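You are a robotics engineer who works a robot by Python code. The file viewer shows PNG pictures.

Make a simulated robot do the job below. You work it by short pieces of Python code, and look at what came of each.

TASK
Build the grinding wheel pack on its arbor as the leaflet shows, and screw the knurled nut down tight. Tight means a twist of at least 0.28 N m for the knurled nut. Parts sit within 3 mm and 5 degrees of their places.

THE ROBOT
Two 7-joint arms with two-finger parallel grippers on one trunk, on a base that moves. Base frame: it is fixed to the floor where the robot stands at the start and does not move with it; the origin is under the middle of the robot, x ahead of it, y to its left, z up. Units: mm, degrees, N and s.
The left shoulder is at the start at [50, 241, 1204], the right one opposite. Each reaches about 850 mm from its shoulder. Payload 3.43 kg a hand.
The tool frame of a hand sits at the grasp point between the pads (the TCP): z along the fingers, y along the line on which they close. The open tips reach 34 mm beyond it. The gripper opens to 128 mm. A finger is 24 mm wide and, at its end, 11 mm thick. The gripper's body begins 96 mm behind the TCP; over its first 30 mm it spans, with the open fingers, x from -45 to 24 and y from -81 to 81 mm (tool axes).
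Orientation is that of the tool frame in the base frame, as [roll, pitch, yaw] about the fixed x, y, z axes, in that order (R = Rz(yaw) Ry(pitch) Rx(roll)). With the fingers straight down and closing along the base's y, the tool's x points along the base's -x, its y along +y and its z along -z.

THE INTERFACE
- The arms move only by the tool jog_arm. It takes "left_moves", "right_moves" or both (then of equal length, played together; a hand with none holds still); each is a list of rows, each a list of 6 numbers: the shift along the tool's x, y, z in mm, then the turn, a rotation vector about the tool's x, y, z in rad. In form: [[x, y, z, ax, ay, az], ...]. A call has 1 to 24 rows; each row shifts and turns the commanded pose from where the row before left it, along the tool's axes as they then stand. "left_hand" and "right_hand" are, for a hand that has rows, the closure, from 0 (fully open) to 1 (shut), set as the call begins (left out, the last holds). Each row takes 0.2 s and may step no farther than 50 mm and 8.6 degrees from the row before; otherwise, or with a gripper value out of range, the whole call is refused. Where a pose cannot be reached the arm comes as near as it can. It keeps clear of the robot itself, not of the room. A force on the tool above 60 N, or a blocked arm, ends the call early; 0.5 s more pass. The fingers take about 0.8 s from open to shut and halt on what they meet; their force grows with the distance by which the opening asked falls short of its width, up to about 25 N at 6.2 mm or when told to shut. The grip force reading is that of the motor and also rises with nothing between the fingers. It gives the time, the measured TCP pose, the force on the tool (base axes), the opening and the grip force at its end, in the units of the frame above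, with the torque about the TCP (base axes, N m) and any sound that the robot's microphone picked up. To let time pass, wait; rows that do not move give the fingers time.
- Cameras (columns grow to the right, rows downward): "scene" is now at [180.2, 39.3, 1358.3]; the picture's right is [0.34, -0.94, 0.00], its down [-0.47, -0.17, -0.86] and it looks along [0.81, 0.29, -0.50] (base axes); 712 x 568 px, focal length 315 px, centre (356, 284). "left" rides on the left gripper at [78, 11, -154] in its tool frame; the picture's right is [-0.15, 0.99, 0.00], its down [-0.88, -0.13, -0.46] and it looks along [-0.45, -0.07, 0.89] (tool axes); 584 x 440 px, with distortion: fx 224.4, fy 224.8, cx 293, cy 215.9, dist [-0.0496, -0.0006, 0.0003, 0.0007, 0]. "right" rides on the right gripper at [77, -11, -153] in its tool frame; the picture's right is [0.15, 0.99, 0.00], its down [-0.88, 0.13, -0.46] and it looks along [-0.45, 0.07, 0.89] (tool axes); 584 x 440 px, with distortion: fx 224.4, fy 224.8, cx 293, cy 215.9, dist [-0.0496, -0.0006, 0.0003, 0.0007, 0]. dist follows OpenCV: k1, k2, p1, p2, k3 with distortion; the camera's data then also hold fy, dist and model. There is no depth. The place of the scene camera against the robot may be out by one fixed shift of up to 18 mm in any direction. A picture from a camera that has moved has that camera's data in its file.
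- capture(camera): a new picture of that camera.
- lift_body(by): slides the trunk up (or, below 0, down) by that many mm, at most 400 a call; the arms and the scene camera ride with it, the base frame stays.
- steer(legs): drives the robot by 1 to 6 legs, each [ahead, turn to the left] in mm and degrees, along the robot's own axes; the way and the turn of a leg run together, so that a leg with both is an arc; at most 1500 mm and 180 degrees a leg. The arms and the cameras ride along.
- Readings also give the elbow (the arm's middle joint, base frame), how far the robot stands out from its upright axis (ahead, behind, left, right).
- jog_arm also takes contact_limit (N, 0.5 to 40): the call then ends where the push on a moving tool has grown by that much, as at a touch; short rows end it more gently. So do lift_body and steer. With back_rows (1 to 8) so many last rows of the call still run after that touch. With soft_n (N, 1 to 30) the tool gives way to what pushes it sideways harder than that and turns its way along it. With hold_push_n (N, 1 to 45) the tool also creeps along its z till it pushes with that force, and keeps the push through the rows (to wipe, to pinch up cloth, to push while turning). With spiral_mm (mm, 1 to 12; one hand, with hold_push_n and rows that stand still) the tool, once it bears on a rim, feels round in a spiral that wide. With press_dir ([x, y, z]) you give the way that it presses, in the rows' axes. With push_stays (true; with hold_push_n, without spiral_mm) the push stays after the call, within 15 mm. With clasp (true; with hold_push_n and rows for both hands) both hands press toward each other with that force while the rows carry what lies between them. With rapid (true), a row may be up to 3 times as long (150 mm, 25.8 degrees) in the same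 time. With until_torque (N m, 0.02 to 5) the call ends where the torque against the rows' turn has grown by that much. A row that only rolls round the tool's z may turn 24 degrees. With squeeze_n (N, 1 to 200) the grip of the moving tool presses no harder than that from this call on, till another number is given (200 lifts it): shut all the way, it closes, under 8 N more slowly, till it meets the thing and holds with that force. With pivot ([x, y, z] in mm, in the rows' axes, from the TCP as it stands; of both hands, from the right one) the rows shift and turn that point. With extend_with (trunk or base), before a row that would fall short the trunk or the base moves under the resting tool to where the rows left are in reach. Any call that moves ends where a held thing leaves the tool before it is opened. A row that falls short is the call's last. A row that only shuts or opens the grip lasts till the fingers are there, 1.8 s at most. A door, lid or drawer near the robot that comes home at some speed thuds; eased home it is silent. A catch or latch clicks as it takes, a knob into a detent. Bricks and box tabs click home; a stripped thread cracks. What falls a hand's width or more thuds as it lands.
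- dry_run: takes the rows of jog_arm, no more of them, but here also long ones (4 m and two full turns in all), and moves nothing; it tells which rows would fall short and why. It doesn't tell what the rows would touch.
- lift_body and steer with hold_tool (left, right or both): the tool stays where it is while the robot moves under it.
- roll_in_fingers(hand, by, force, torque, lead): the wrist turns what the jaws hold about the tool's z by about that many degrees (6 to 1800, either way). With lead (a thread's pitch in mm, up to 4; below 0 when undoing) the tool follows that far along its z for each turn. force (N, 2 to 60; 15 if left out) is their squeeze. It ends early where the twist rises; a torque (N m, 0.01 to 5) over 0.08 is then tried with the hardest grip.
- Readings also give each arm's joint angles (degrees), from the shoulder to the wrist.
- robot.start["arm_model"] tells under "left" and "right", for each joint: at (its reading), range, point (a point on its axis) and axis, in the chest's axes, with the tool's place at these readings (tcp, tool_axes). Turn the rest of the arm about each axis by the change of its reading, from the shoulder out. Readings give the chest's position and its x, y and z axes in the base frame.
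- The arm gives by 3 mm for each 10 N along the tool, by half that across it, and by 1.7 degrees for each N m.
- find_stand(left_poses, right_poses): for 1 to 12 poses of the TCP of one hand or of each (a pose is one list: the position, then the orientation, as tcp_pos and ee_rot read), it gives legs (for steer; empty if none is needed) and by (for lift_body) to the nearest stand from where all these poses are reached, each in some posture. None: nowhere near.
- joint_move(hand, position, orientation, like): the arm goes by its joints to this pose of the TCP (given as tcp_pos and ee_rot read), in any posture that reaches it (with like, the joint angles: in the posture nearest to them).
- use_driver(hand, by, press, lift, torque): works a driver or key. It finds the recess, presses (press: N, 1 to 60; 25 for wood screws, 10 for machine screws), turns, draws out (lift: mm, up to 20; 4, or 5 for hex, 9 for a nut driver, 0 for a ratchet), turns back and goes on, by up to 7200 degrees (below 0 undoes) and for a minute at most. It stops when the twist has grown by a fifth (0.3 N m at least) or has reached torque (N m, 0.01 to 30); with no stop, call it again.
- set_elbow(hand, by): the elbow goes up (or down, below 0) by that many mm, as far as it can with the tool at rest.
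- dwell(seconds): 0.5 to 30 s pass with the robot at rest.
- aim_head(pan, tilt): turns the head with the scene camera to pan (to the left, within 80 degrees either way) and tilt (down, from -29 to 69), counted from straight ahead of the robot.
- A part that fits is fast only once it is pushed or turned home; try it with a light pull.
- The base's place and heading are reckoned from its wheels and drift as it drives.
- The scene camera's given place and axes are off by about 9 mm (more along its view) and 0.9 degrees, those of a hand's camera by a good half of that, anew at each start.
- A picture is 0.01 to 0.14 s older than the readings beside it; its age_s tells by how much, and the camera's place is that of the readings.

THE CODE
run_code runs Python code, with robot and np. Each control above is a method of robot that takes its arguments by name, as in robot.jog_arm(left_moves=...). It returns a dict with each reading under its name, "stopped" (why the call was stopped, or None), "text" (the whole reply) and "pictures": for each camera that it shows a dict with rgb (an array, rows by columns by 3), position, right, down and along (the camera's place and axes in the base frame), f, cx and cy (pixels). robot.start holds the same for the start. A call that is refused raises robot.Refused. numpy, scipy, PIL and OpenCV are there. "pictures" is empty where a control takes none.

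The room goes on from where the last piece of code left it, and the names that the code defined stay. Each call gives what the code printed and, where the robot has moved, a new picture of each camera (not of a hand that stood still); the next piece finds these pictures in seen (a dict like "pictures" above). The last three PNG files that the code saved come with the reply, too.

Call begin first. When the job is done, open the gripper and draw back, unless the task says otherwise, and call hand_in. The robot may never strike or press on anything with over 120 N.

Request:
begin()

```text
The code runs in /workdir/runs/start0.
clock: 0.0
left_tcp_pos: [458.5, 367.3, 1256.8]
left_ee_rot: [-179.9, 0.0, -180.0]
left_ft_force: [-0.3, 0.1, -0.5]
left_wrist_torque: [0.0, -0.04, 0.0]
left_grip_width: 127.8
left_finger_force: 0.0
left_joint angles: [-29.6, 137.9, 44.8, 72.3, 128.0, -104.6, 17.6]
left_elbow: [182.3, 438.8, 1402.5]
right_tcp_pos: [301.1, -47.3, 1374.7]
right_ee_rot: [180.0, 0.0, -180.0]
right_ft_force: [1.1, 0.1, -0.8]
right_wrist_torque: [-0.03, 0.0, -0.02]
right_grip_width: 128.0
right_finger_force: 0.1
right_joint angles: [149.5, 13.4, -92.0, 72.4, -34.6, 115.2, -108.6]
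right_elbow: [205.5, -292.7, 1465.4]
trunk travel left (down, up): [-375.0, 26.0]
robot x, y, heading: [-2.3, 0.1, 0.0]
stands out: [504.0, 280.0, 510.0, 355.0]
chest position: [-0.3, -0.1, 1205.1]
chest axes: [[1.0, 0.0, 0.0], [0.0, 1.0, 0.0], [0.0, 0.0, 1.0]]
head pan, tilt: [19.6, 30.2]
at 0 s; pictures: scene, right, left
```

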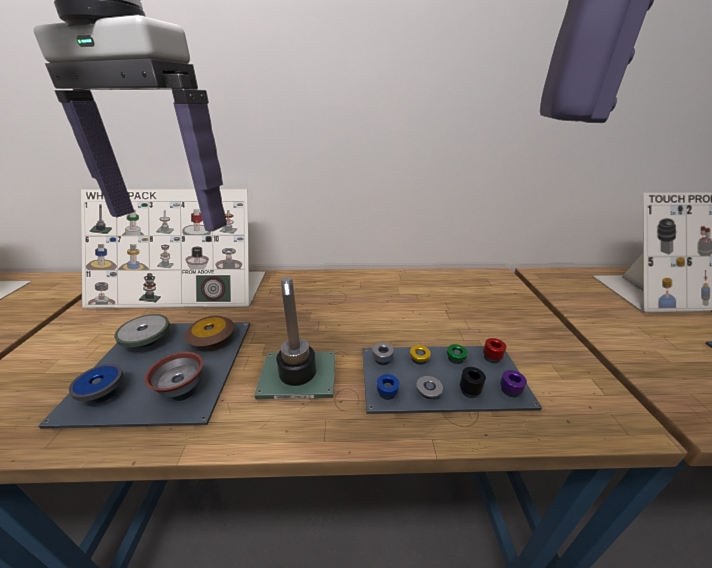

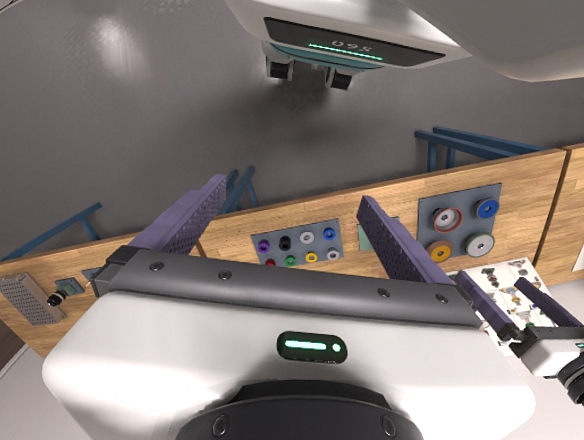

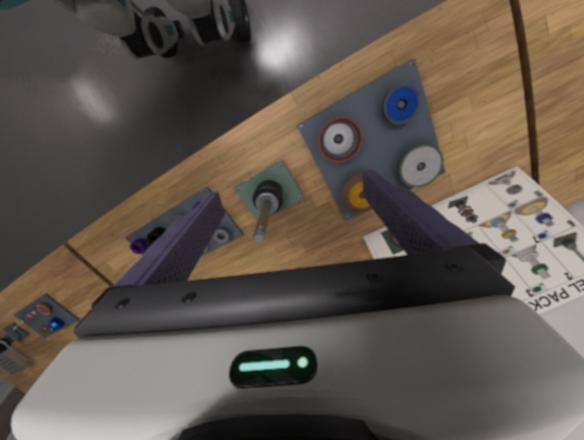

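```python
import os, json
print(os.getcwd(), os.listdir('.'))
for k,v in robot.start.items():
    if k=='pictures':
        for c,p in v.items():
            print(c,{kk:(vv if kk!='rgb' else vv.shape) for kk,vv in p.items()})
    elif k!='text': print(k,v)
from PIL import Image
im=Image.fromarray(robot.start['pictures']['scene']['rgb'])
im.crop((70,180,270,320)).resize((1200,840),Image.LANCZOS).save('a.png')
```

```text
/workdir/runs/start0 ['now.json', '.link', '.new', '.mark', '.shown', 'printed.txt', 'pics']
stopped None
clock 0.0
left_tcp_pos [458.5, 367.3, 1256.8]
left_ee_rot [-179.9, 0.0, -180.0]
left_ft_force [-0.3, 0.1, -0.5]
left_wrist_torque [0.0, -0.04, 0.0]
left_grip_width 127.8
left_finger_force 0.0
left_joint angles [-29.6, 137.9, 44.8, 72.3, 128.0, -104.6, 17.6]
left_elbow [182.3, 438.8, 1402.5]
right_tcp_pos [301.1, -47.3, 1374.7]
right_ee_rot [180.0, 0.0, -180.0]
right_ft_force [1.1, 0.1, -0.8]
right_wrist_torque [-0.03, 0.0, -0.02]
right_grip_width 128.0
right_finger_force 0.1
right_joint angles [149.5, 13.4, -92.0, 72.4, -34.6, 115.2, -108.6]
right_elbow [205.5, -292.7, 1465.4]
trunk travel left (down, up) [-375.0, 26.0]
robot x, y, heading [-2.3, 0.1, 0.0]
stands out [504.0, 280.0, 510.0, 355.0]
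chest position [-0.3, -0.1, 1205.1]
chest axes [[1.0, 0.0, 0.0], [0.0, 1.0, 0.0], [0.0, 0.0, 1.0]]
head pan, tilt [19.6, 30.2]
scene {'position': array([ 180.2,   39.3, 1358.3]), 'right': array([ 0.3361, -0.9418,  0.    ]), 'down': array([-0.4739, -0.1691, -0.8642]), 'along': array([ 0.8139,  0.2904, -0.5032]), 'f': 315.0, 'cx': 356.0, 'cy': 284.0, 'age_s': 0.043, 'rgb': (568, 712, 3)}
right {'position': array([ 224.7,  -57.7, 1527.5]), 'right': array([-0.1432,  0.9897,  0.0015]), 'down': array([0.8815, 0.1269, 0.455 ]), 'along': array([ 0.4501,  0.0664, -0.8905]), 'f': 224.4, 'cx': 293.0, 'cy': 215.9, 'fy': 224.8, 'dist': array([-0.0496, -0.0006,  0.0003,  0.0007,  0.    ]), 'model': 'radial', 'age_s': 0.05, 'rgb': (440, 584, 3)}
left {'position': array([ 382.6,  377.8, 1410.7]), 'right': array([ 0.1456,  0.9893, -0.    ]), 'down': array([ 0.8803, -0.1295,  0.4565]), 'along': array([ 0.4516, -0.0665, -0.8897]), 'f': 224.4, 'cx': 293.0, 'cy': 215.9, 'fy': 224.8, 'dist': array([-0.0496, -0.0006,  0.0003,  0.0007,  0.    ]), 'model': 'radial', 'age_s': 0.028, 'rgb': (440, 584, 3)}
arm_model {'left': {'at': [-29.64, 137.85, 44.75, 72.26, 127.99, -104.62, 17.64], 'range': [[-66.0, 170.0], [-23.0, 147.0], [-147.0, 147.0], [2.0, 144.0], [-164.0, 164.0], [-115.0, 115.0], [-172.0, 172.0]], 'point': [[50.0, 176.8, 0.0], [50.0, 241.2, 0.0], [84.1, 303.6, 59.9], [180.7, 438.7, 200.9], [271.0, 426.6, 237.1], [459.1, 366.9, 288.7], [459.2, 366.9, 233.7]], 'axis': [[0.0, -1.0, 0.0], [0.8691, 0.0, -0.4946], [-0.3667, -0.671, -0.6444], [0.3762, 0.5265, -0.7624], [-0.9221, 0.2927, -0.2529], [-0.3025, -0.9531, -0.0001], [-0.0004, 0.0, 1.0]], 'slides': [False, False, False, False, False, False, False], 'tcp': [459.2, 366.9, 52.7], 'tool_axes': [[-1.0, -0.0005, -0.0004], [-0.0005, 1.0, 0.0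], [0.0004, 0.0, -1.0]]}, 'right': {'at': [149.5, 13.37, -92.01, 72.42, -34.59, 115.16, -108.63], 'range': [[-66.0, 170.0], [-23.0, 147.0], [-147.0, 147.0], [2.0, 144.0], [-164.0, 164.0], [-115.0, 115.0], [-172.0, 172.0]], 'point': [[50.0, -176.7, 0.0], [50.0, -241.1, 0.0], [95.9, -262.7, 78.0], [206.0, -293.4, 263.5], [242.4, -221.4, 319.3], [301.5, -46.6, 406.2], [301.5, -46.5, 351.2]], 'axis': [[0.0, -1.0, 0.0], [0.8616, 0.0, -0.5075], [0.4938, -0.2313, 0.8383], [-0.857, 0.0342, 0.5142], [0.2898, 0.857, 0.4261], [-0.9474, 0.32, 0.0007], [-0.0003, 0.0012, -1.0]], 'slides': [False, False, False, False, False, False, False], 'tcp': [301.4, -46.3, 170.2], 'tool_axes': [[-1.0, 0.0006, 0.0003], [0.0007, 1.0, 0.0012], [-0.0003, 0.0012, -1.0]]}}
at 0 s; pictures: a.png
```

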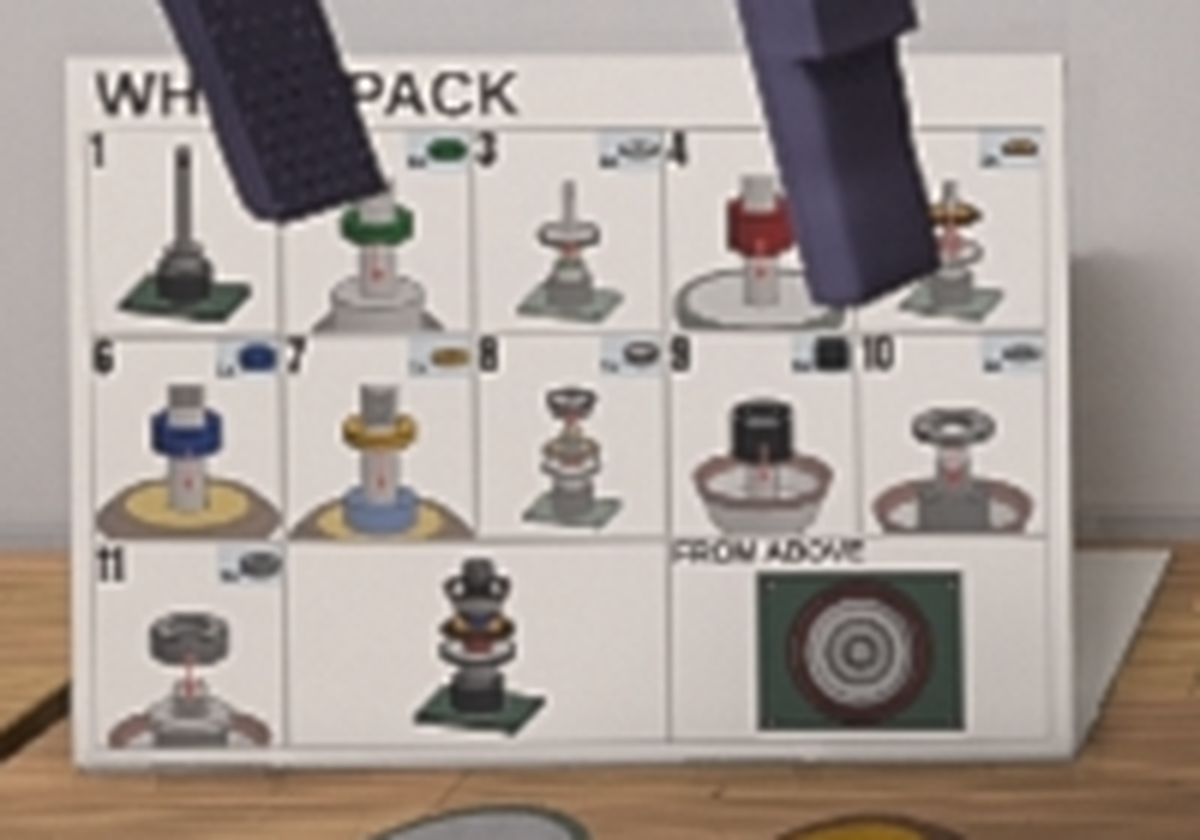

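```python
helpers = r'''
import numpy as np, cv2
from PIL import Image, ImageDraw
from scipy.spatial.transform import Rotation as Rot
np.set_printoptions(precision=2, suppress=True, linewidth=150)
def Kd(p):
    K=np.array([[p['f'],0,p['cx']],[0,p.get('fy',p['f']),p['cy']],[0,0,1.]])
    d=np.array(p.get('dist',np.zeros(5)),float)
    return K,d
def Rc(p):
    return np.array([p['right'],p['down'],p['along']],float).T
def ray(p,u,v):
    K,d=Kd(p)
    x=cv2.undistortPointsIter(np.array([[[u,v]]],float),K,d,None,None,(3,50,1e-9))[0,0]
    r=Rc(p)@np.array([x[0],x[1],1.])
    return np.array(p['position'],float), r/np.linalg.norm(r)
def onz(p,u,v,z):
    o,r=ray(p,u,v); return o+r*(z-o[2])/r[2]
def proj(p,P):
    K,d=Kd(p); P=np.atleast_2d(np.array(P,float))
    X=(P-np.array(p['position']))@Rc(p)
    uv,_=cv2.projectPoints(X,np.zeros(3),np.zeros(3),K,d)
    return uv[:,0,:]
def tri(obs):
    A=np.zeros((3,3));b=np.zeros(3);rs=[]
    for p,u,v in obs:
        o,r=ray(p,u,v);M=np.eye(3)-np.outer(r,r);A+=M;b+=M@o;rs.append((o,M))
    X=np.linalg.solve(A,b)
    return X,[round(float(np.linalg.norm(M@(X-o))),1) for o,M in rs]
def crop(p,box,s,name,grid=0):
    rgb=p['rgb'] if isinstance(p,dict) else p
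    im=Image.fromarray(rgb).crop(box); im=im.resize((int(im.width*s),int(im.height*s)),Image.BICUBIC)
    if grid:
        dr=ImageDraw.Draw(im)
        for x in range((box[0]//grid+1)*grid,box[2],grid):
            X=(x-box[0]+.5)*s; dr.line([X,0,X,8],fill=(255,255,0)); dr.text((X+2,8),str(x),fill=(255,255,0))
        for y in range((box[1]//grid+1)*grid,box[3],grid):
            Y=(y-box[1]+.5)*s; dr.line([0,Y,8,Y],fill=(255,255,0)); dr.text((10,Y-5),str(y),fill=(255,255,0))
    if name: im.save(name)
    return im
def RR(e): return Rot.from_euler('xyz',e,degrees=True).as_matrix()
def EE(R): return Rot.from_matrix(R).as_euler('xyz',degrees=True)
'''
open('helpers.py','w').write(helpers); exec(helpers)
P0=robot.start['pictures']
s,l,r_=P0['scene'],P0['left'],P0['right']
print('arbor top',tri([(s,288,280),(l,259,237)]))
print('blue',tri([(s,96,381),(l,401,104),(r_,487,208)]))
print('white',tri([(s,142,328),(l,421,166),(r_,480,244)]))
print('mat corner',tri([(s,40,427),(l,414,59),(r_,502,182)]))
print('mat corner',tri([(s,208,424),(l,298,124),(r_,418,199)]))
print('purple',tri([(s,513,378),(r_,263,246)]))
print('leaflet TL',tri([(s,81,307),(l,521,167)]))
crop(s,(30,260,350,440),4,'a.png',20)
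crop(s,(350,320,560,430),6,'b.png',20)
```

```text
arbor top (array([ 567.31,  295.42, 1104.1 ]), [0.8, 0.8])
blue (array([409.66, 589.84, 926.33]), [18.6, 5.1, 14.2])
white (array([540.16, 637.65, 930.91]), [17.4, 5.0, 15.1])
mat corner (array([330.32, 630.59, 887.18]), [18.5, 6.3, 12.6])
mat corner (array([428.  , 383.49, 879.66]), [12.7, 1.3, 12.0])
purple (array([647.75, -90.88, 932.71]), [2.6, 2.6])
leaflet TL (array([576.13, 905.12, 908.59]), [12.5, 12.5])
at 0 s; pictures: a.png, b.png
```

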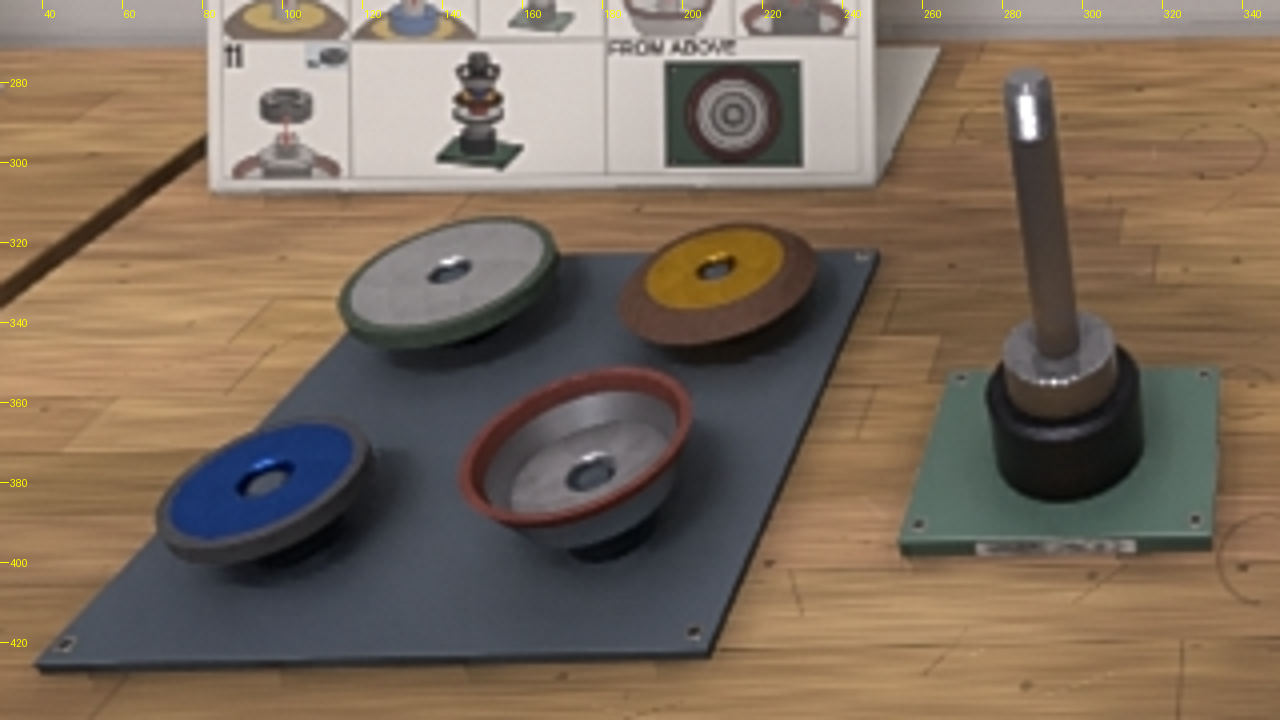

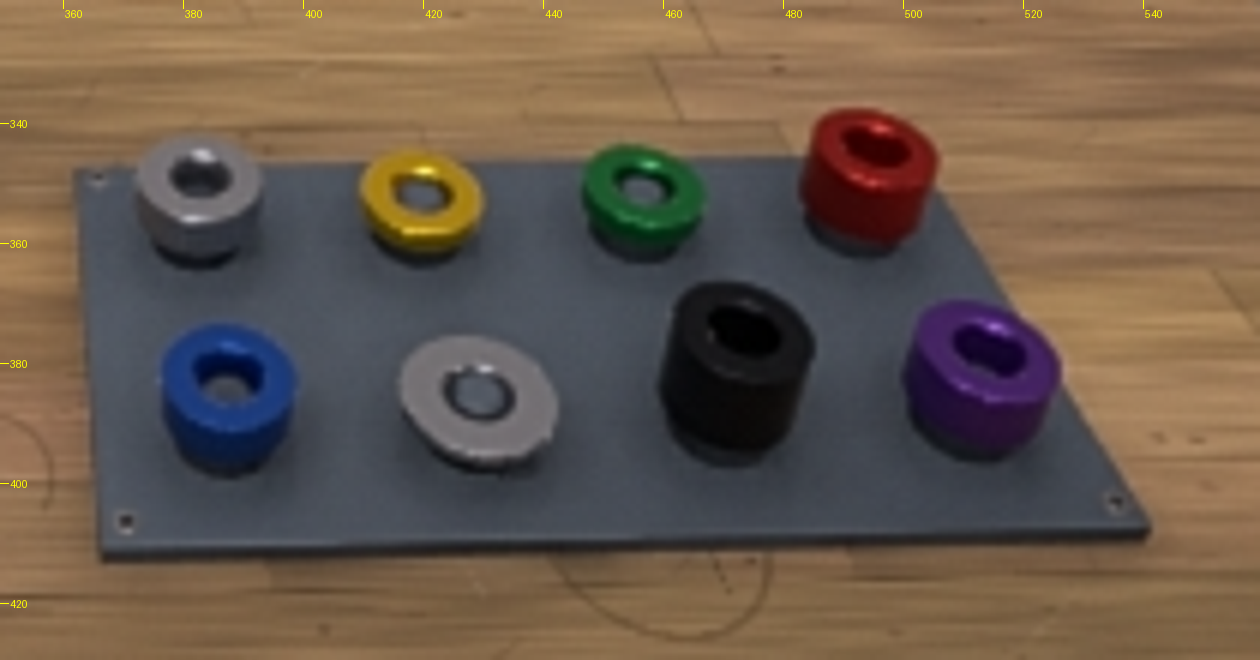

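```python
import time
h2 = r'''
ST={}
def upd(r):
    for k,v in r.items():
        if k not in('pictures','text'): ST[k]=v
    return r
def pose(h):
    return np.array(ST[h+'_tcp_pos'],float), RR(ST[h+'_ee_rot'])
def rows_between(p0,R0,p1,R1,step=45,ang=8.0,n=None):
    p0=np.array(p0,float);p1=np.array(p1,float)
    rv=Rot.from_matrix(R0.T@R1).as_rotvec()
    if n is None: n=max(1,int(np.ceil(np.linalg.norm(p1-p0)/step)),int(np.ceil(np.degrees(np.linalg.norm(rv))/ang)))
    rows=[];R=R0.copy()
    for i in range(n):
        d=R.T@((p1-p0)/n)
        rows.append([float(x) for x in list(d)+list(rv/n)])
        R=R@Rot.from_rotvec(rv/n).as_matrix()
    return rows
def brief(h,r=None):
    print(h,'t',ST['clock'],'pos',ST[h+'_tcp_pos'],'rot',ST[h+'_ee_rot'],'F',ST[h+'_ft_force'],'T',ST[h+'_wrist_torque'],'w',ST[h+'_grip_width'],'gf',ST[h+'_finger_force'],'stop',ST.get('stopped'))
'''
open('h2.py','w').write(h2); exec(h2)
upd(robot.start)
for uv in [(81,307),(249,305)]: print(onz(s,*uv,890))
for uv in [(0,478),(686,459),(515,269)]: print(onz(s,*uv,890))
p,R=pose('left')
rows=rows_between(p,R,[330,480,1300],R)
print(robot.dry_run(left_moves=rows)['text'])
r=upd(robot.jog_arm(left_moves=rows)); print(r['text']); print(r.keys())
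```

```text
[581.99 949.16 890.  ]
[738.12 539.52 890.  ]
[244.51 604.93 890.  ]
[ 610.12 -337.03  890.  ]
[1199.93 -140.03  890.  ]
every row is in reach
clock: 1.3
left_tcp_pos: [328.3, 480.4, 1297.5]
left_ee_rot: [-179.7, 0.3, 179.9]
left_ft_force: [1.4, 0.1, -0.4]
left_wrist_torque: [0.0, 0.01, 0.02]
left_grip_width: 127.8
left_finger_force: 0.1
left_joint angles: [3.8, 128.6, 17.3, 80.0, 128.1, -113.2, 3.0]
left_elbow: [61.4, 482.1, 1402.8]
right_tcp_pos: [301.1, -47.4, 1374.7]
right_ee_rot: [180.0, 0.0, -180.0]
right_ft_force: [-0.3, -0.1, -0.9]
right_wrist_torque: [0.0, 0.0, 0.0]
right_grip_width: 128.0
right_finger_force: 0.0
right_joint angles: [149.5, 13.4, -92.0, 72.3, -34.6, 115.2, -108.6]
right_elbow: [205.5, -292.7, 1465.4]
left joints allow a turn about the tool's z of: [170.0, -180.0]
trunk travel left (down, up): [-375.0, 26.0]
robot x, y, heading: [-2.3, 0.1, 0.0]
stands out: [372.0, 280.0, 562.0, 355.0]
chest position: [-0.3, -0.1, 1204.9]
chest axes: [[1.0, -0.0001, 0.0], [0.0001, 1.0, 0.0], [0.0, 0.0, 1.0]]
head pan, tilt: [19.6, 30.2]
dict_keys(['stopped', 'text', 'clock', 'left_tcp_pos', 'left_ee_rot', 'left_ft_force', 'left_wrist_torque', 'left_grip_width', 'left_finger_force', 'left_joint angles', 'left_elbow', 'right_tcp_pos', 'right_ee_rot', 'right_ft_force', 'right_wrist_torque', 'right_grip_width', 'right_finger_force', 'right_joint angles', 'right_elbow', "left joints allow a turn about the tool's z of", 'trunk travel left (down, up)', 'robot x, y, heading', 'stands out', 'chest position', 'chest axes', 'head pan, tilt', 'pictures'])
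at 1 s; pictures: scene, left
```

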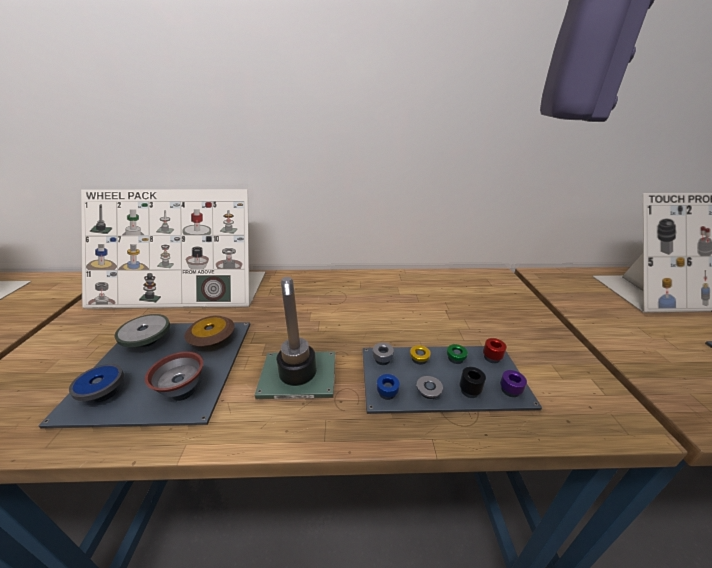

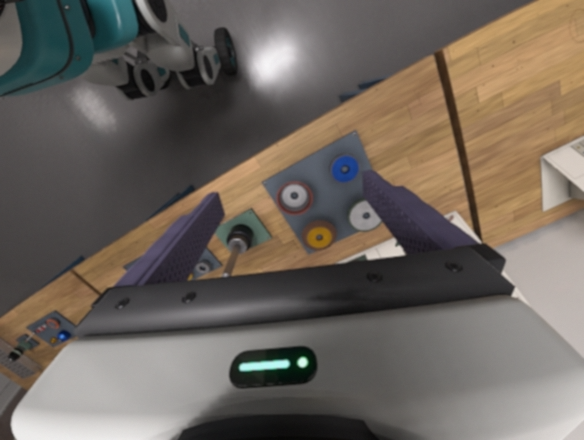

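```python
crop(seen['scene'],(75,183,255,313),7,'a.png')
for k in ['left_tcp_pos']: print(ST[k])
print(robot.find_stand(left_poses=[[567,295,1150,180,0,180],[567,295,980,180,0,180],[648,-90,930,180,0,180],[540,637,930,180,0,180]])['text'])
```

```text
[328.3, 480.4, 1297.5]
legs: [[225.0, 0.0]]
by: 0.0
at 1 s; pictures: scene, a.png
```

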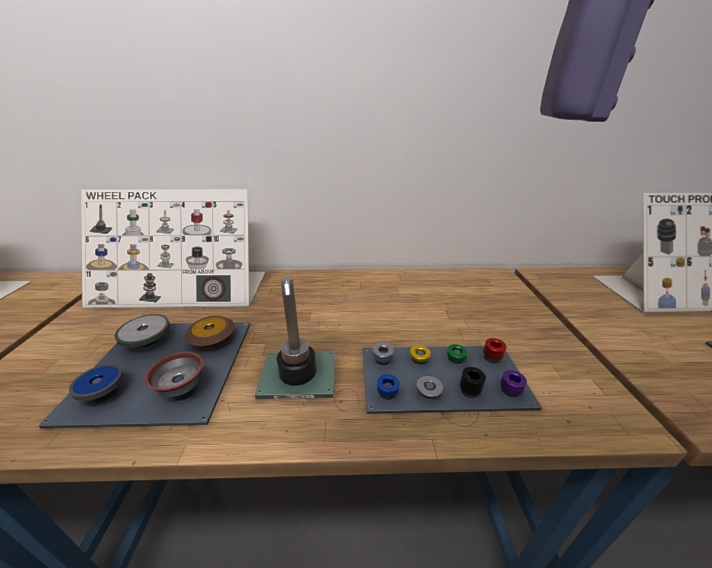

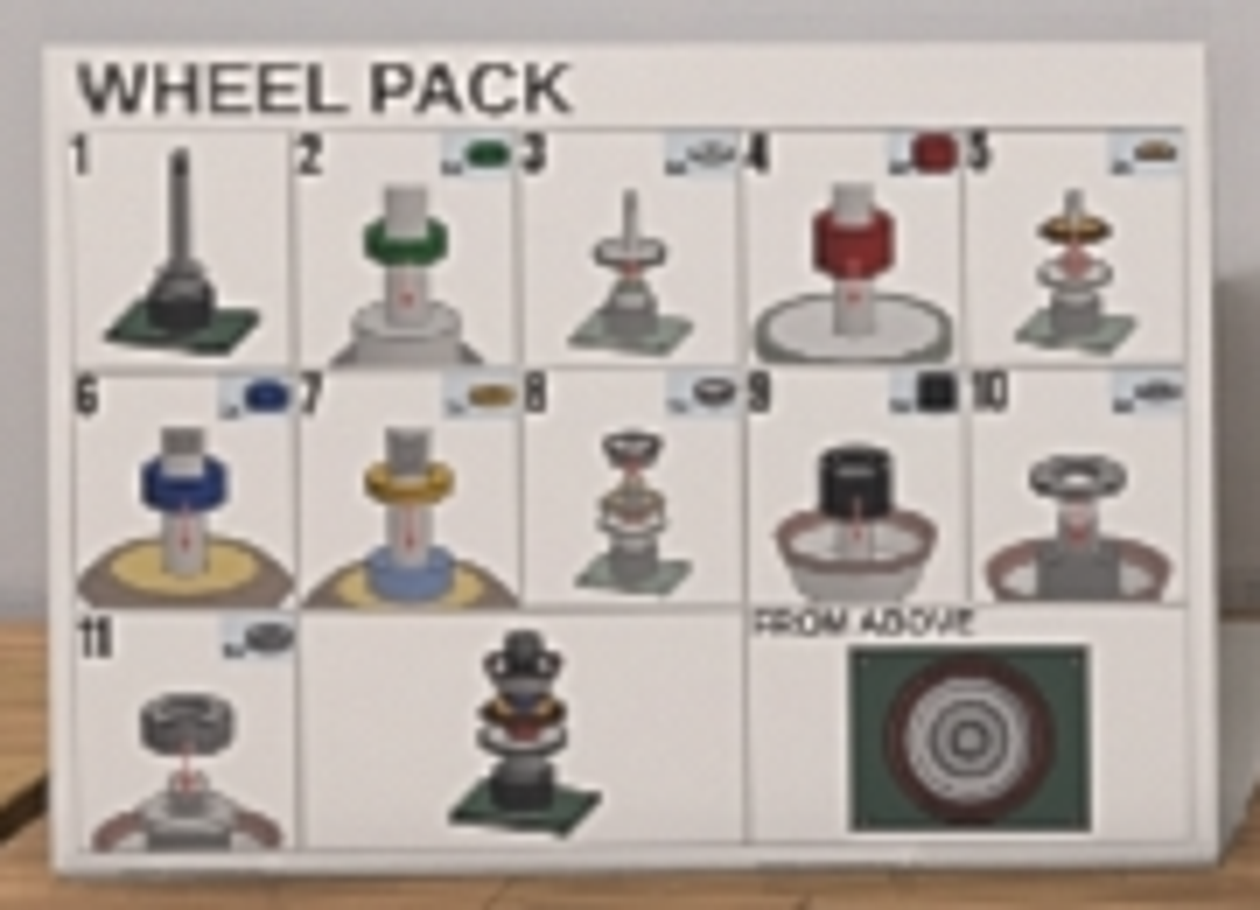

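```python
pl=seen['left']
crop(pl,(0,0,300,150),4,'a.png',20)
crop(P0['right'],(200,0,584,220),3,'b.png',20)
for uv in [(150,97),(207,85),(230,75)]: print(onz(pl,*uv,50))
for uv in [(280,78),(338,88)]: print(onz(P0['right'],*uv,50))
for uv in [(430,170),(440,135),(250,200),(245,168)]: print('leg',onz(P0['right'],*uv,0))
h3=r'''
from scipy.optimize import least_squares
AM=robot.start['arm_model']
def fk(h,q):
    m=AM[h]; T=np.eye(4); pts=[]
    for i in range(7):
        a=np.array(m['axis'][i]);a/=np.linalg.norm(a);p=np.array(m['point'][i])
        pts.append(T[:3,:3]@p+T[:3,3])
        R=Rot.from_rotvec(a*np.radians(q[i]-m['at'][i])).as_matrix()
        A=np.eye(4);A[:3,:3]=R;A[:3,3]=p-R@p;T=T@A
    return T[:3,:3]@np.array(m['tcp'])+T[:3,3], T[:3,:3]@np.array(m['tool_axes']).T, np.array(pts)
def chest():
    return np.array(ST['chest position']),np.array(ST['chest axes']).T
def fkw(h,q=None):
    if q is None:q=ST[h+'_joint angles']
    c,C=chest();p,R,pts=fk(h,q);return c+C@p,C@R,c+pts@C.T
'''
open('h3.py','w').write(h3); exec(h3)
for h in ['left','right']:
    p,R,pts=fkw(h);print(p,EE(R),ST[h+'_tcp_pos']);print(pts)
```

```text
[  94.35 -316.17   50.  ]
[94.01 28.66 50.  ]
[ 68.15 167.51  50.  ]
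[ 107.33 -148.02   50.  ]
[108.94 191.71  50.  ]
leg [499.23 961.16   0.  ]
leg [263.32 933.3    0.  ]
leg [ 911.62 -277.35    0.  ]
leg [ 676.17 -326.03    0.  ]
[ 327.51  480.25 1298.65] [-179.69    0.28  179.93] [328.3, 480.4, 1297.5]
[[  49.72  176.7  1204.9 ]
 [  49.72  241.09 1204.9 ]
 [  45.9   313.76 1262.77]
 [  55.73  479.57 1403.76]
 [ 139.55  491.11 1453.28]
 [ 326.35  481.5  1534.64]
 [ 326.7   481.23 1479.64]]
[ 301.37  -46.66 1375.66] [179.84  -0.02 179.85] [301.1, -47.4, 1374.7]
[[  49.68 -176.8  1204.9 ]
 [  49.68 -241.2  1204.9 ]
 [  95.57 -262.86 1282.89]
 [ 205.65 -293.68 1468.38]
 [ 242.14 -221.86 1524.35]
 [ 301.46  -47.34 1611.66]
 [ 301.46  -47.15 1556.66]]
at 1 s; pictures: a.png, b.png
```

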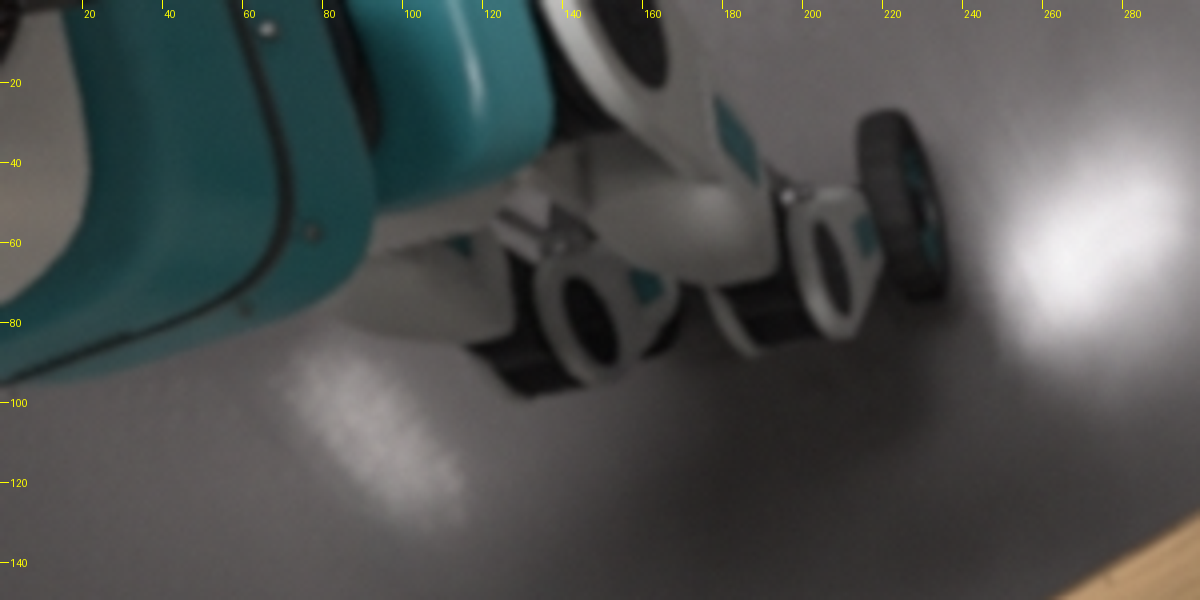

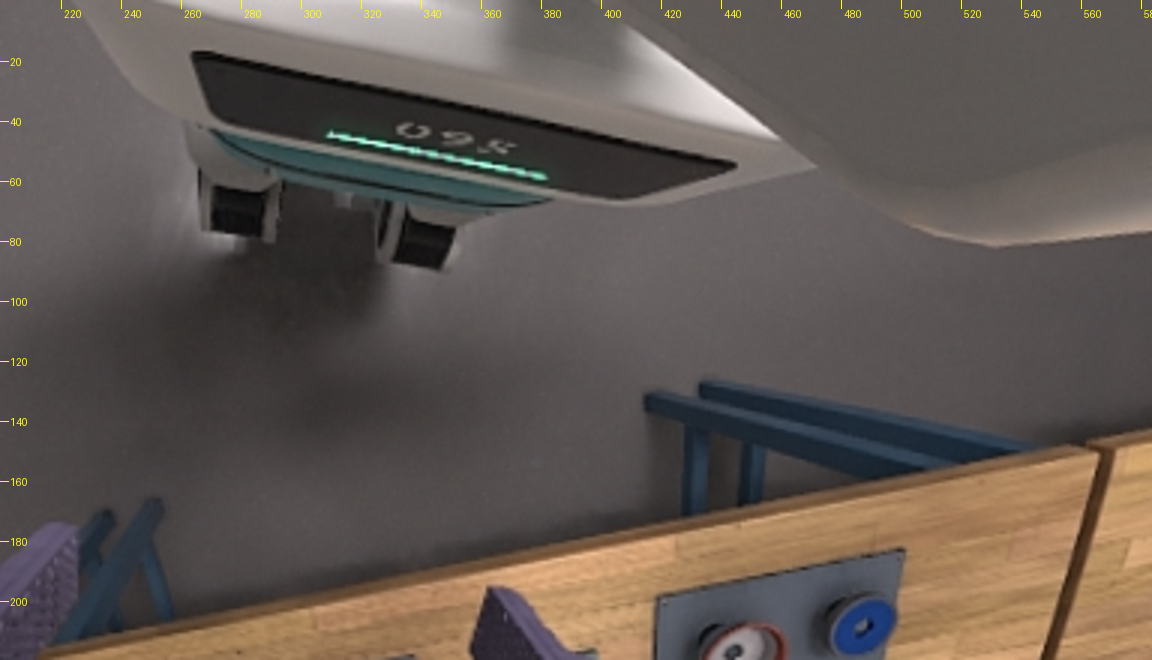

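```python
r=upd(robot.steer(legs=[[0,37.0],[170,0],[0,-15.8]])); print(r['text'])
r=upd(robot.aim_head(pan=0,tilt=40)); print(r['stopped'])
```

```text
clock: 5.6
left_tcp_pos: [250.5, 678.2, 1297.8]
left_ee_rot: [-180.0, 0.0, -157.1]
left_ft_force: [-0.7, -0.5, -0.8]
left_wrist_torque: [-0.01, -0.02, 0.0]
left_grip_width: 127.8
left_finger_force: 0.1
left_joint angles: [3.4, 128.9, 17.4, 80.0, 128.1, -113.3, 3.1]
left_elbow: [2.7, 572.5, 1403.1]
right_tcp_pos: [429.4, 181.3, 1374.5]
right_ee_rot: [179.9, 0.1, -157.2]
right_ft_force: [-0.2, 0.6, 0.5]
right_wrist_torque: [0.01, -0.01, -0.03]
right_grip_width: 128.0
right_finger_force: 0.0
right_joint angles: [149.5, 13.5, -91.9, 72.5, -34.6, 115.2, -108.6]
right_elbow: [436.9, -83.1, 1465.8]
trunk travel left (down, up): [-375.0, 26.0]
robot x, y, heading: [132.5, 109.9, 23.0]
stands out: [373.0, 280.0, 561.0, 355.0]
chest position: [133.0, 107.9, 1202.6]
chest axes: [[0.9217, 0.3878, 0.0003], [-0.3878, 0.9217, -0.0005], [-0.0005, 0.0003, 1.0]]
head pan, tilt: [19.6, 30.2]
None
at 7 s; pictures: scene, right, left
```

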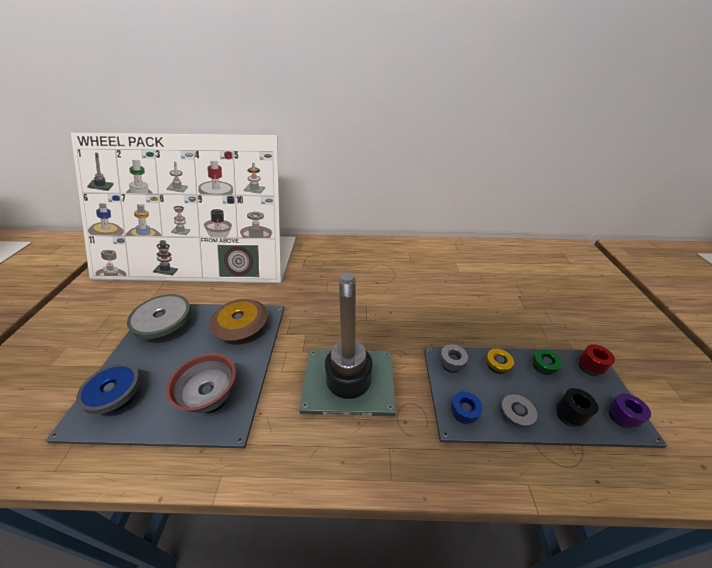

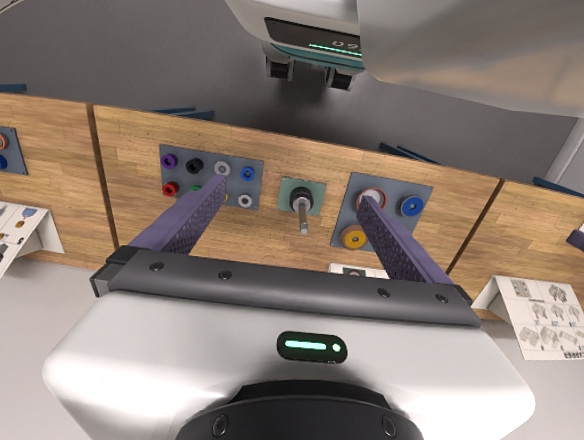

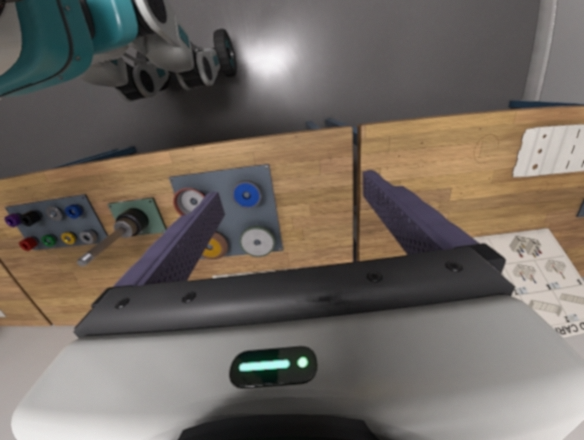

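```python
S1=dict(seen); s1,l1,r1=S1['scene'],S1['left'],S1['right']
TH=np.radians(21.5); N=np.array([np.cos(TH),np.sin(TH),0]); T=np.array([-np.sin(TH),np.cos(TH),0]); Z=np.array([0,0,1.])
W=np.array([N,T,Z]).T
def w2b(p): return W@np.array(p,float)
def b2w(p): return W.T@np.array(p,float)
def show(n,x): print(n,b2w(x[0]),x[1])
show('TL',tri([(s,81,189),(s1,71,132)]));show('TR',tri([(s,247,189),(s1,277,135)]))
show('BL',tri([(s,82,307),(s1,89,281)]));show('BR',tri([(s,249,305),(s1,280,282)]))
show('arbor top',tri([(s,287,279),(s1,347,276),(r1,303,232),(l1,83,261)]))
show('white',tri([(s,142,326.5),(s1,159,313),(l1,258,242)]))
show('yellow',tri([(s,209,326),(s1,238,314),(r1,354,238)]))
show('green',tri([(s,456.5,350),(s1,547,358),(l1,50,241)]))
show('red',tri([(s,495.5,343),(s1,599,351),(r1,169,189)]))
show('chest',(chest()[0],0))
crop(s1,(65,125,290,287),6,'a.png')
crop(s1,(290,260,410,425),6,'b.png',10)
```

```text
TL [ 912.79  558.77 1189.78] [1.4, 1.4]
TR [1115.96  255.95 1136.34] [1.5, 1.5]
BL [803.94 585.3  947.57] [2.2, 2.2]
BR [886.34 236.37 886.93] [4.0, 4.0]
arbor top [ 639.7    69.89 1100.44] [2.6, 3.8, 5.3, 5.7]
white [728.87 410.36 942.94] [2.5, 3.1, 1.0]
yellow [728.7  263.24 942.04] [3.5, 8.9, 12.4]
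green [ 673.31 -254.99  907.78] [0.9, 0.8, 0.1]
red [ 663.5  -319.53  935.97] [7.0, 2.7, 8.1]
chest [ 163.65   51.19 1202.6 ] 0
at 7 s; pictures: a.png, b.png
```

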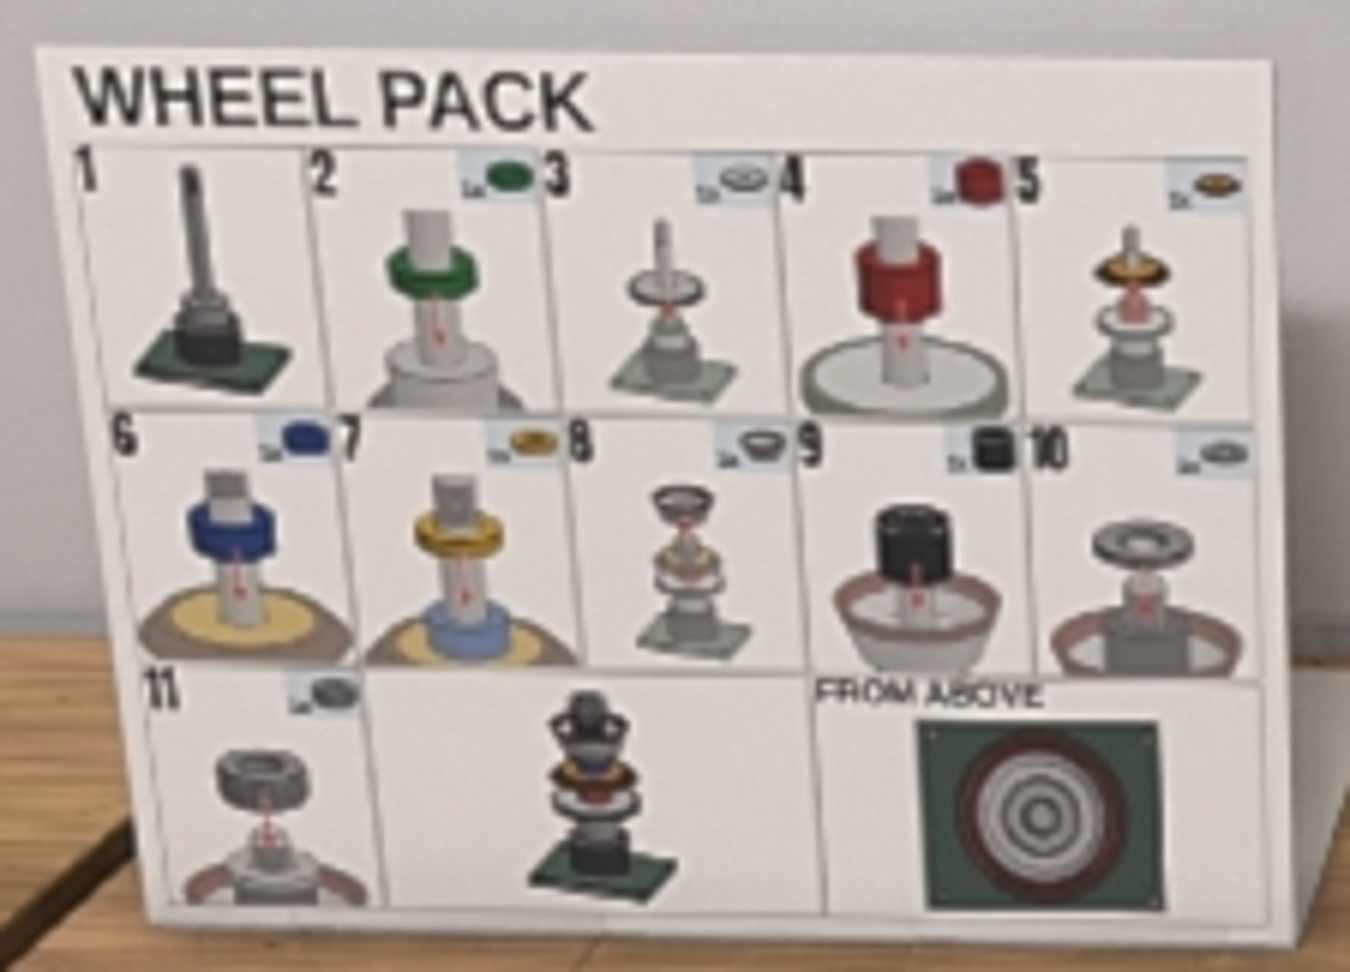

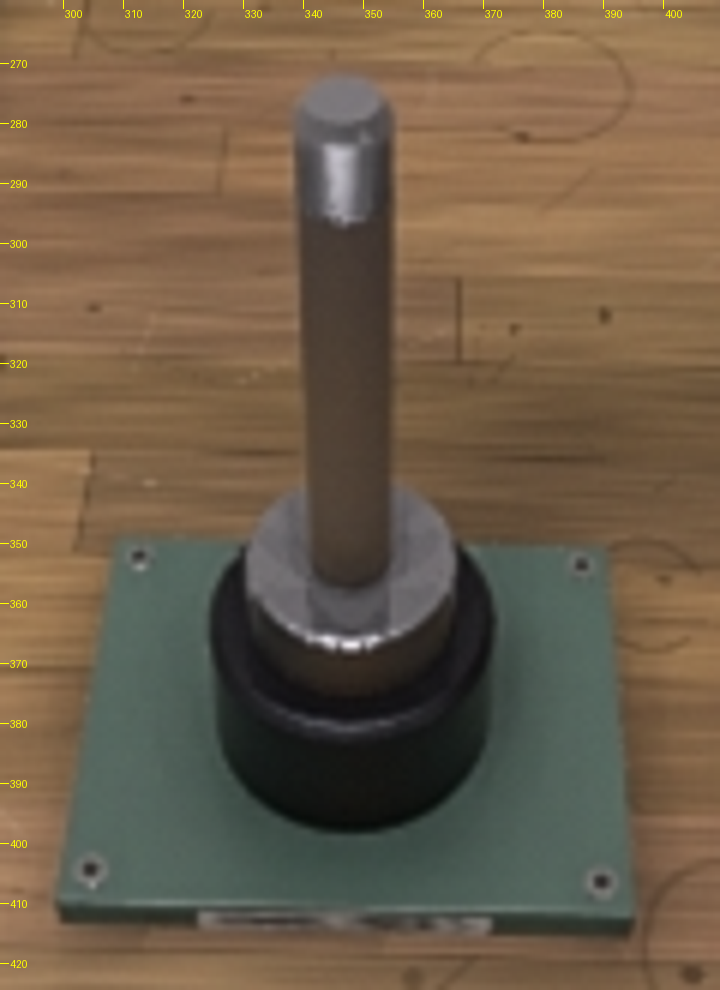

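```python
h4=r'''
def Rt(tilt=0,yaw=0):
    """tool frame (base axes): fingers down, tilted forward by tilt, then yawed about vertical"""
    return W@Rot.from_euler('z',yaw,degrees=True).as_matrix()@Rot.from_euler('y',-tilt,degrees=True).as_matrix()@np.diag([-1.,1,-1])
def wpose(h):
    p,R=pose(h); return b2w(p),R
def wb(h):
    p,R=pose(h)
    print(h,'t',ST['clock'],'W',b2w(p),'rot',ST[h+'_ee_rot'],'F',b2w(ST[h+'_ft_force']),'T',b2w(ST[h+'_wrist_torque']),'w',ST[h+'_grip_width'],'gf',ST[h+'_finger_force'],'stop',ST.get('stopped'))
def plan(h,wps,step=45,ang=8):
    p,R=pose(h);rows=[]
    for pw,R1 in wps:
        if R1 is None:R1=R
        p1=w2b(pw);rows+=rows_between(p,R,p1,R1,step,ang);p,R=p1,R1
    return rows
def dry(h,wps):
    p,R=pose(h);rows=[]
    for pw,R1 in wps:
        if R1 is None:R1=R
        p1=w2b(pw);rows+=rows_between(p,R,p1,R1,n=max(1,20//len(wps)));p,R=p1,R1
    return robot.dry_run(**{h+'_moves':rows})['text']
LAST={}
def jog(h,rows,**k):
    if 'hand' in k: k[h+'_hand']=k.pop('hand')
    r=upd(robot.jog_arm(**{h+'_moves':rows},**k)); LAST['r']=r; return r
def go(h,pw,R=None,step=40,ang=7,q=True,**k):
    rows=plan(h,[(pw,R)],step,ang)
    for i in range(0,len(rows),24):
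        r=jog(h,rows[i:i+24],**k)
        if r['stopped']: break
    if q or r['stopped']: wb(h)
    return r
def cap(c):
    r=robot.capture(camera=c); upd(r); return r['pictures'][c]
'''
open('h4.py','w').write(h4); exec(h4)
wb('left');wb('right')
print(dry('left',[([620,440,1250],Rt(35)),([810,440,1150],Rt(58))]))
```

```text
left t 6.8 W [ 481.34  537.92 1297.3 ] rot [-180.0, 0.0, -157.2] F [-0.08  0.35  0.4 ] T [-0.04 -0.02 -0.03] w 127.8 gf 0.1 stop None
right t 6.8 W [ 466.06   11.81 1373.2 ] rot [179.9, 0.1, -157.2] F [ 0.5  -0.63 -0.4 ] T [-0.02  0.01  0.01] w 128.0 gf 0.1 stop None
every row is in reach
at 7 s; pictures: scene
```

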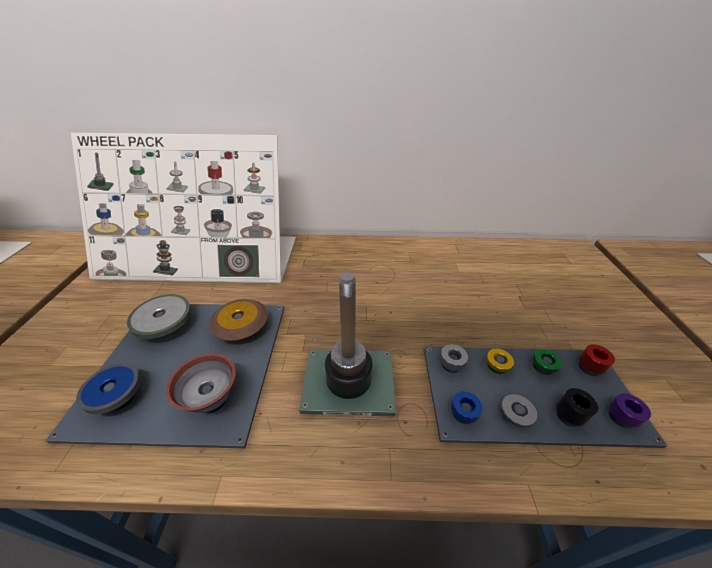

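```python
go('left',[620,440,1250],Rt(35)); go('left',[790,440,1160],Rt(58))
print(ST['left_joint angles'],ST['robot x, y, heading'],ST['chest position'])
pl=cap('left'); L2=pl
crop(np.ascontiguousarray(pl['rgb'][::-1,::-1]),(60,140,524,440),3,'a.png')
```

```text
left t 9.1 W [ 619.25  440.82 1250.2 ] rot [-179.7, 34.7, -158.2] F [-0.56 -0.32  0.3 ] T [-0.02  0.03  0.01] w 127.8 gf 0.0 stop None
left t 10.6 W [ 787.33  442.43 1158.8 ] rot [179.9, 58.1, -158.7] F [-0.58  0.44  0.3 ] T [ 0.02 -0.02  0.02] w 127.8 gf 0.1 stop None
[-28.4, 129.0, 19.9, 101.8, 70.0, -23.4, 61.1] [132.6, 109.9, 23.0] [133.4, 107.8, 1202.2]
at 11 s; pictures: scene, left, a.png
```

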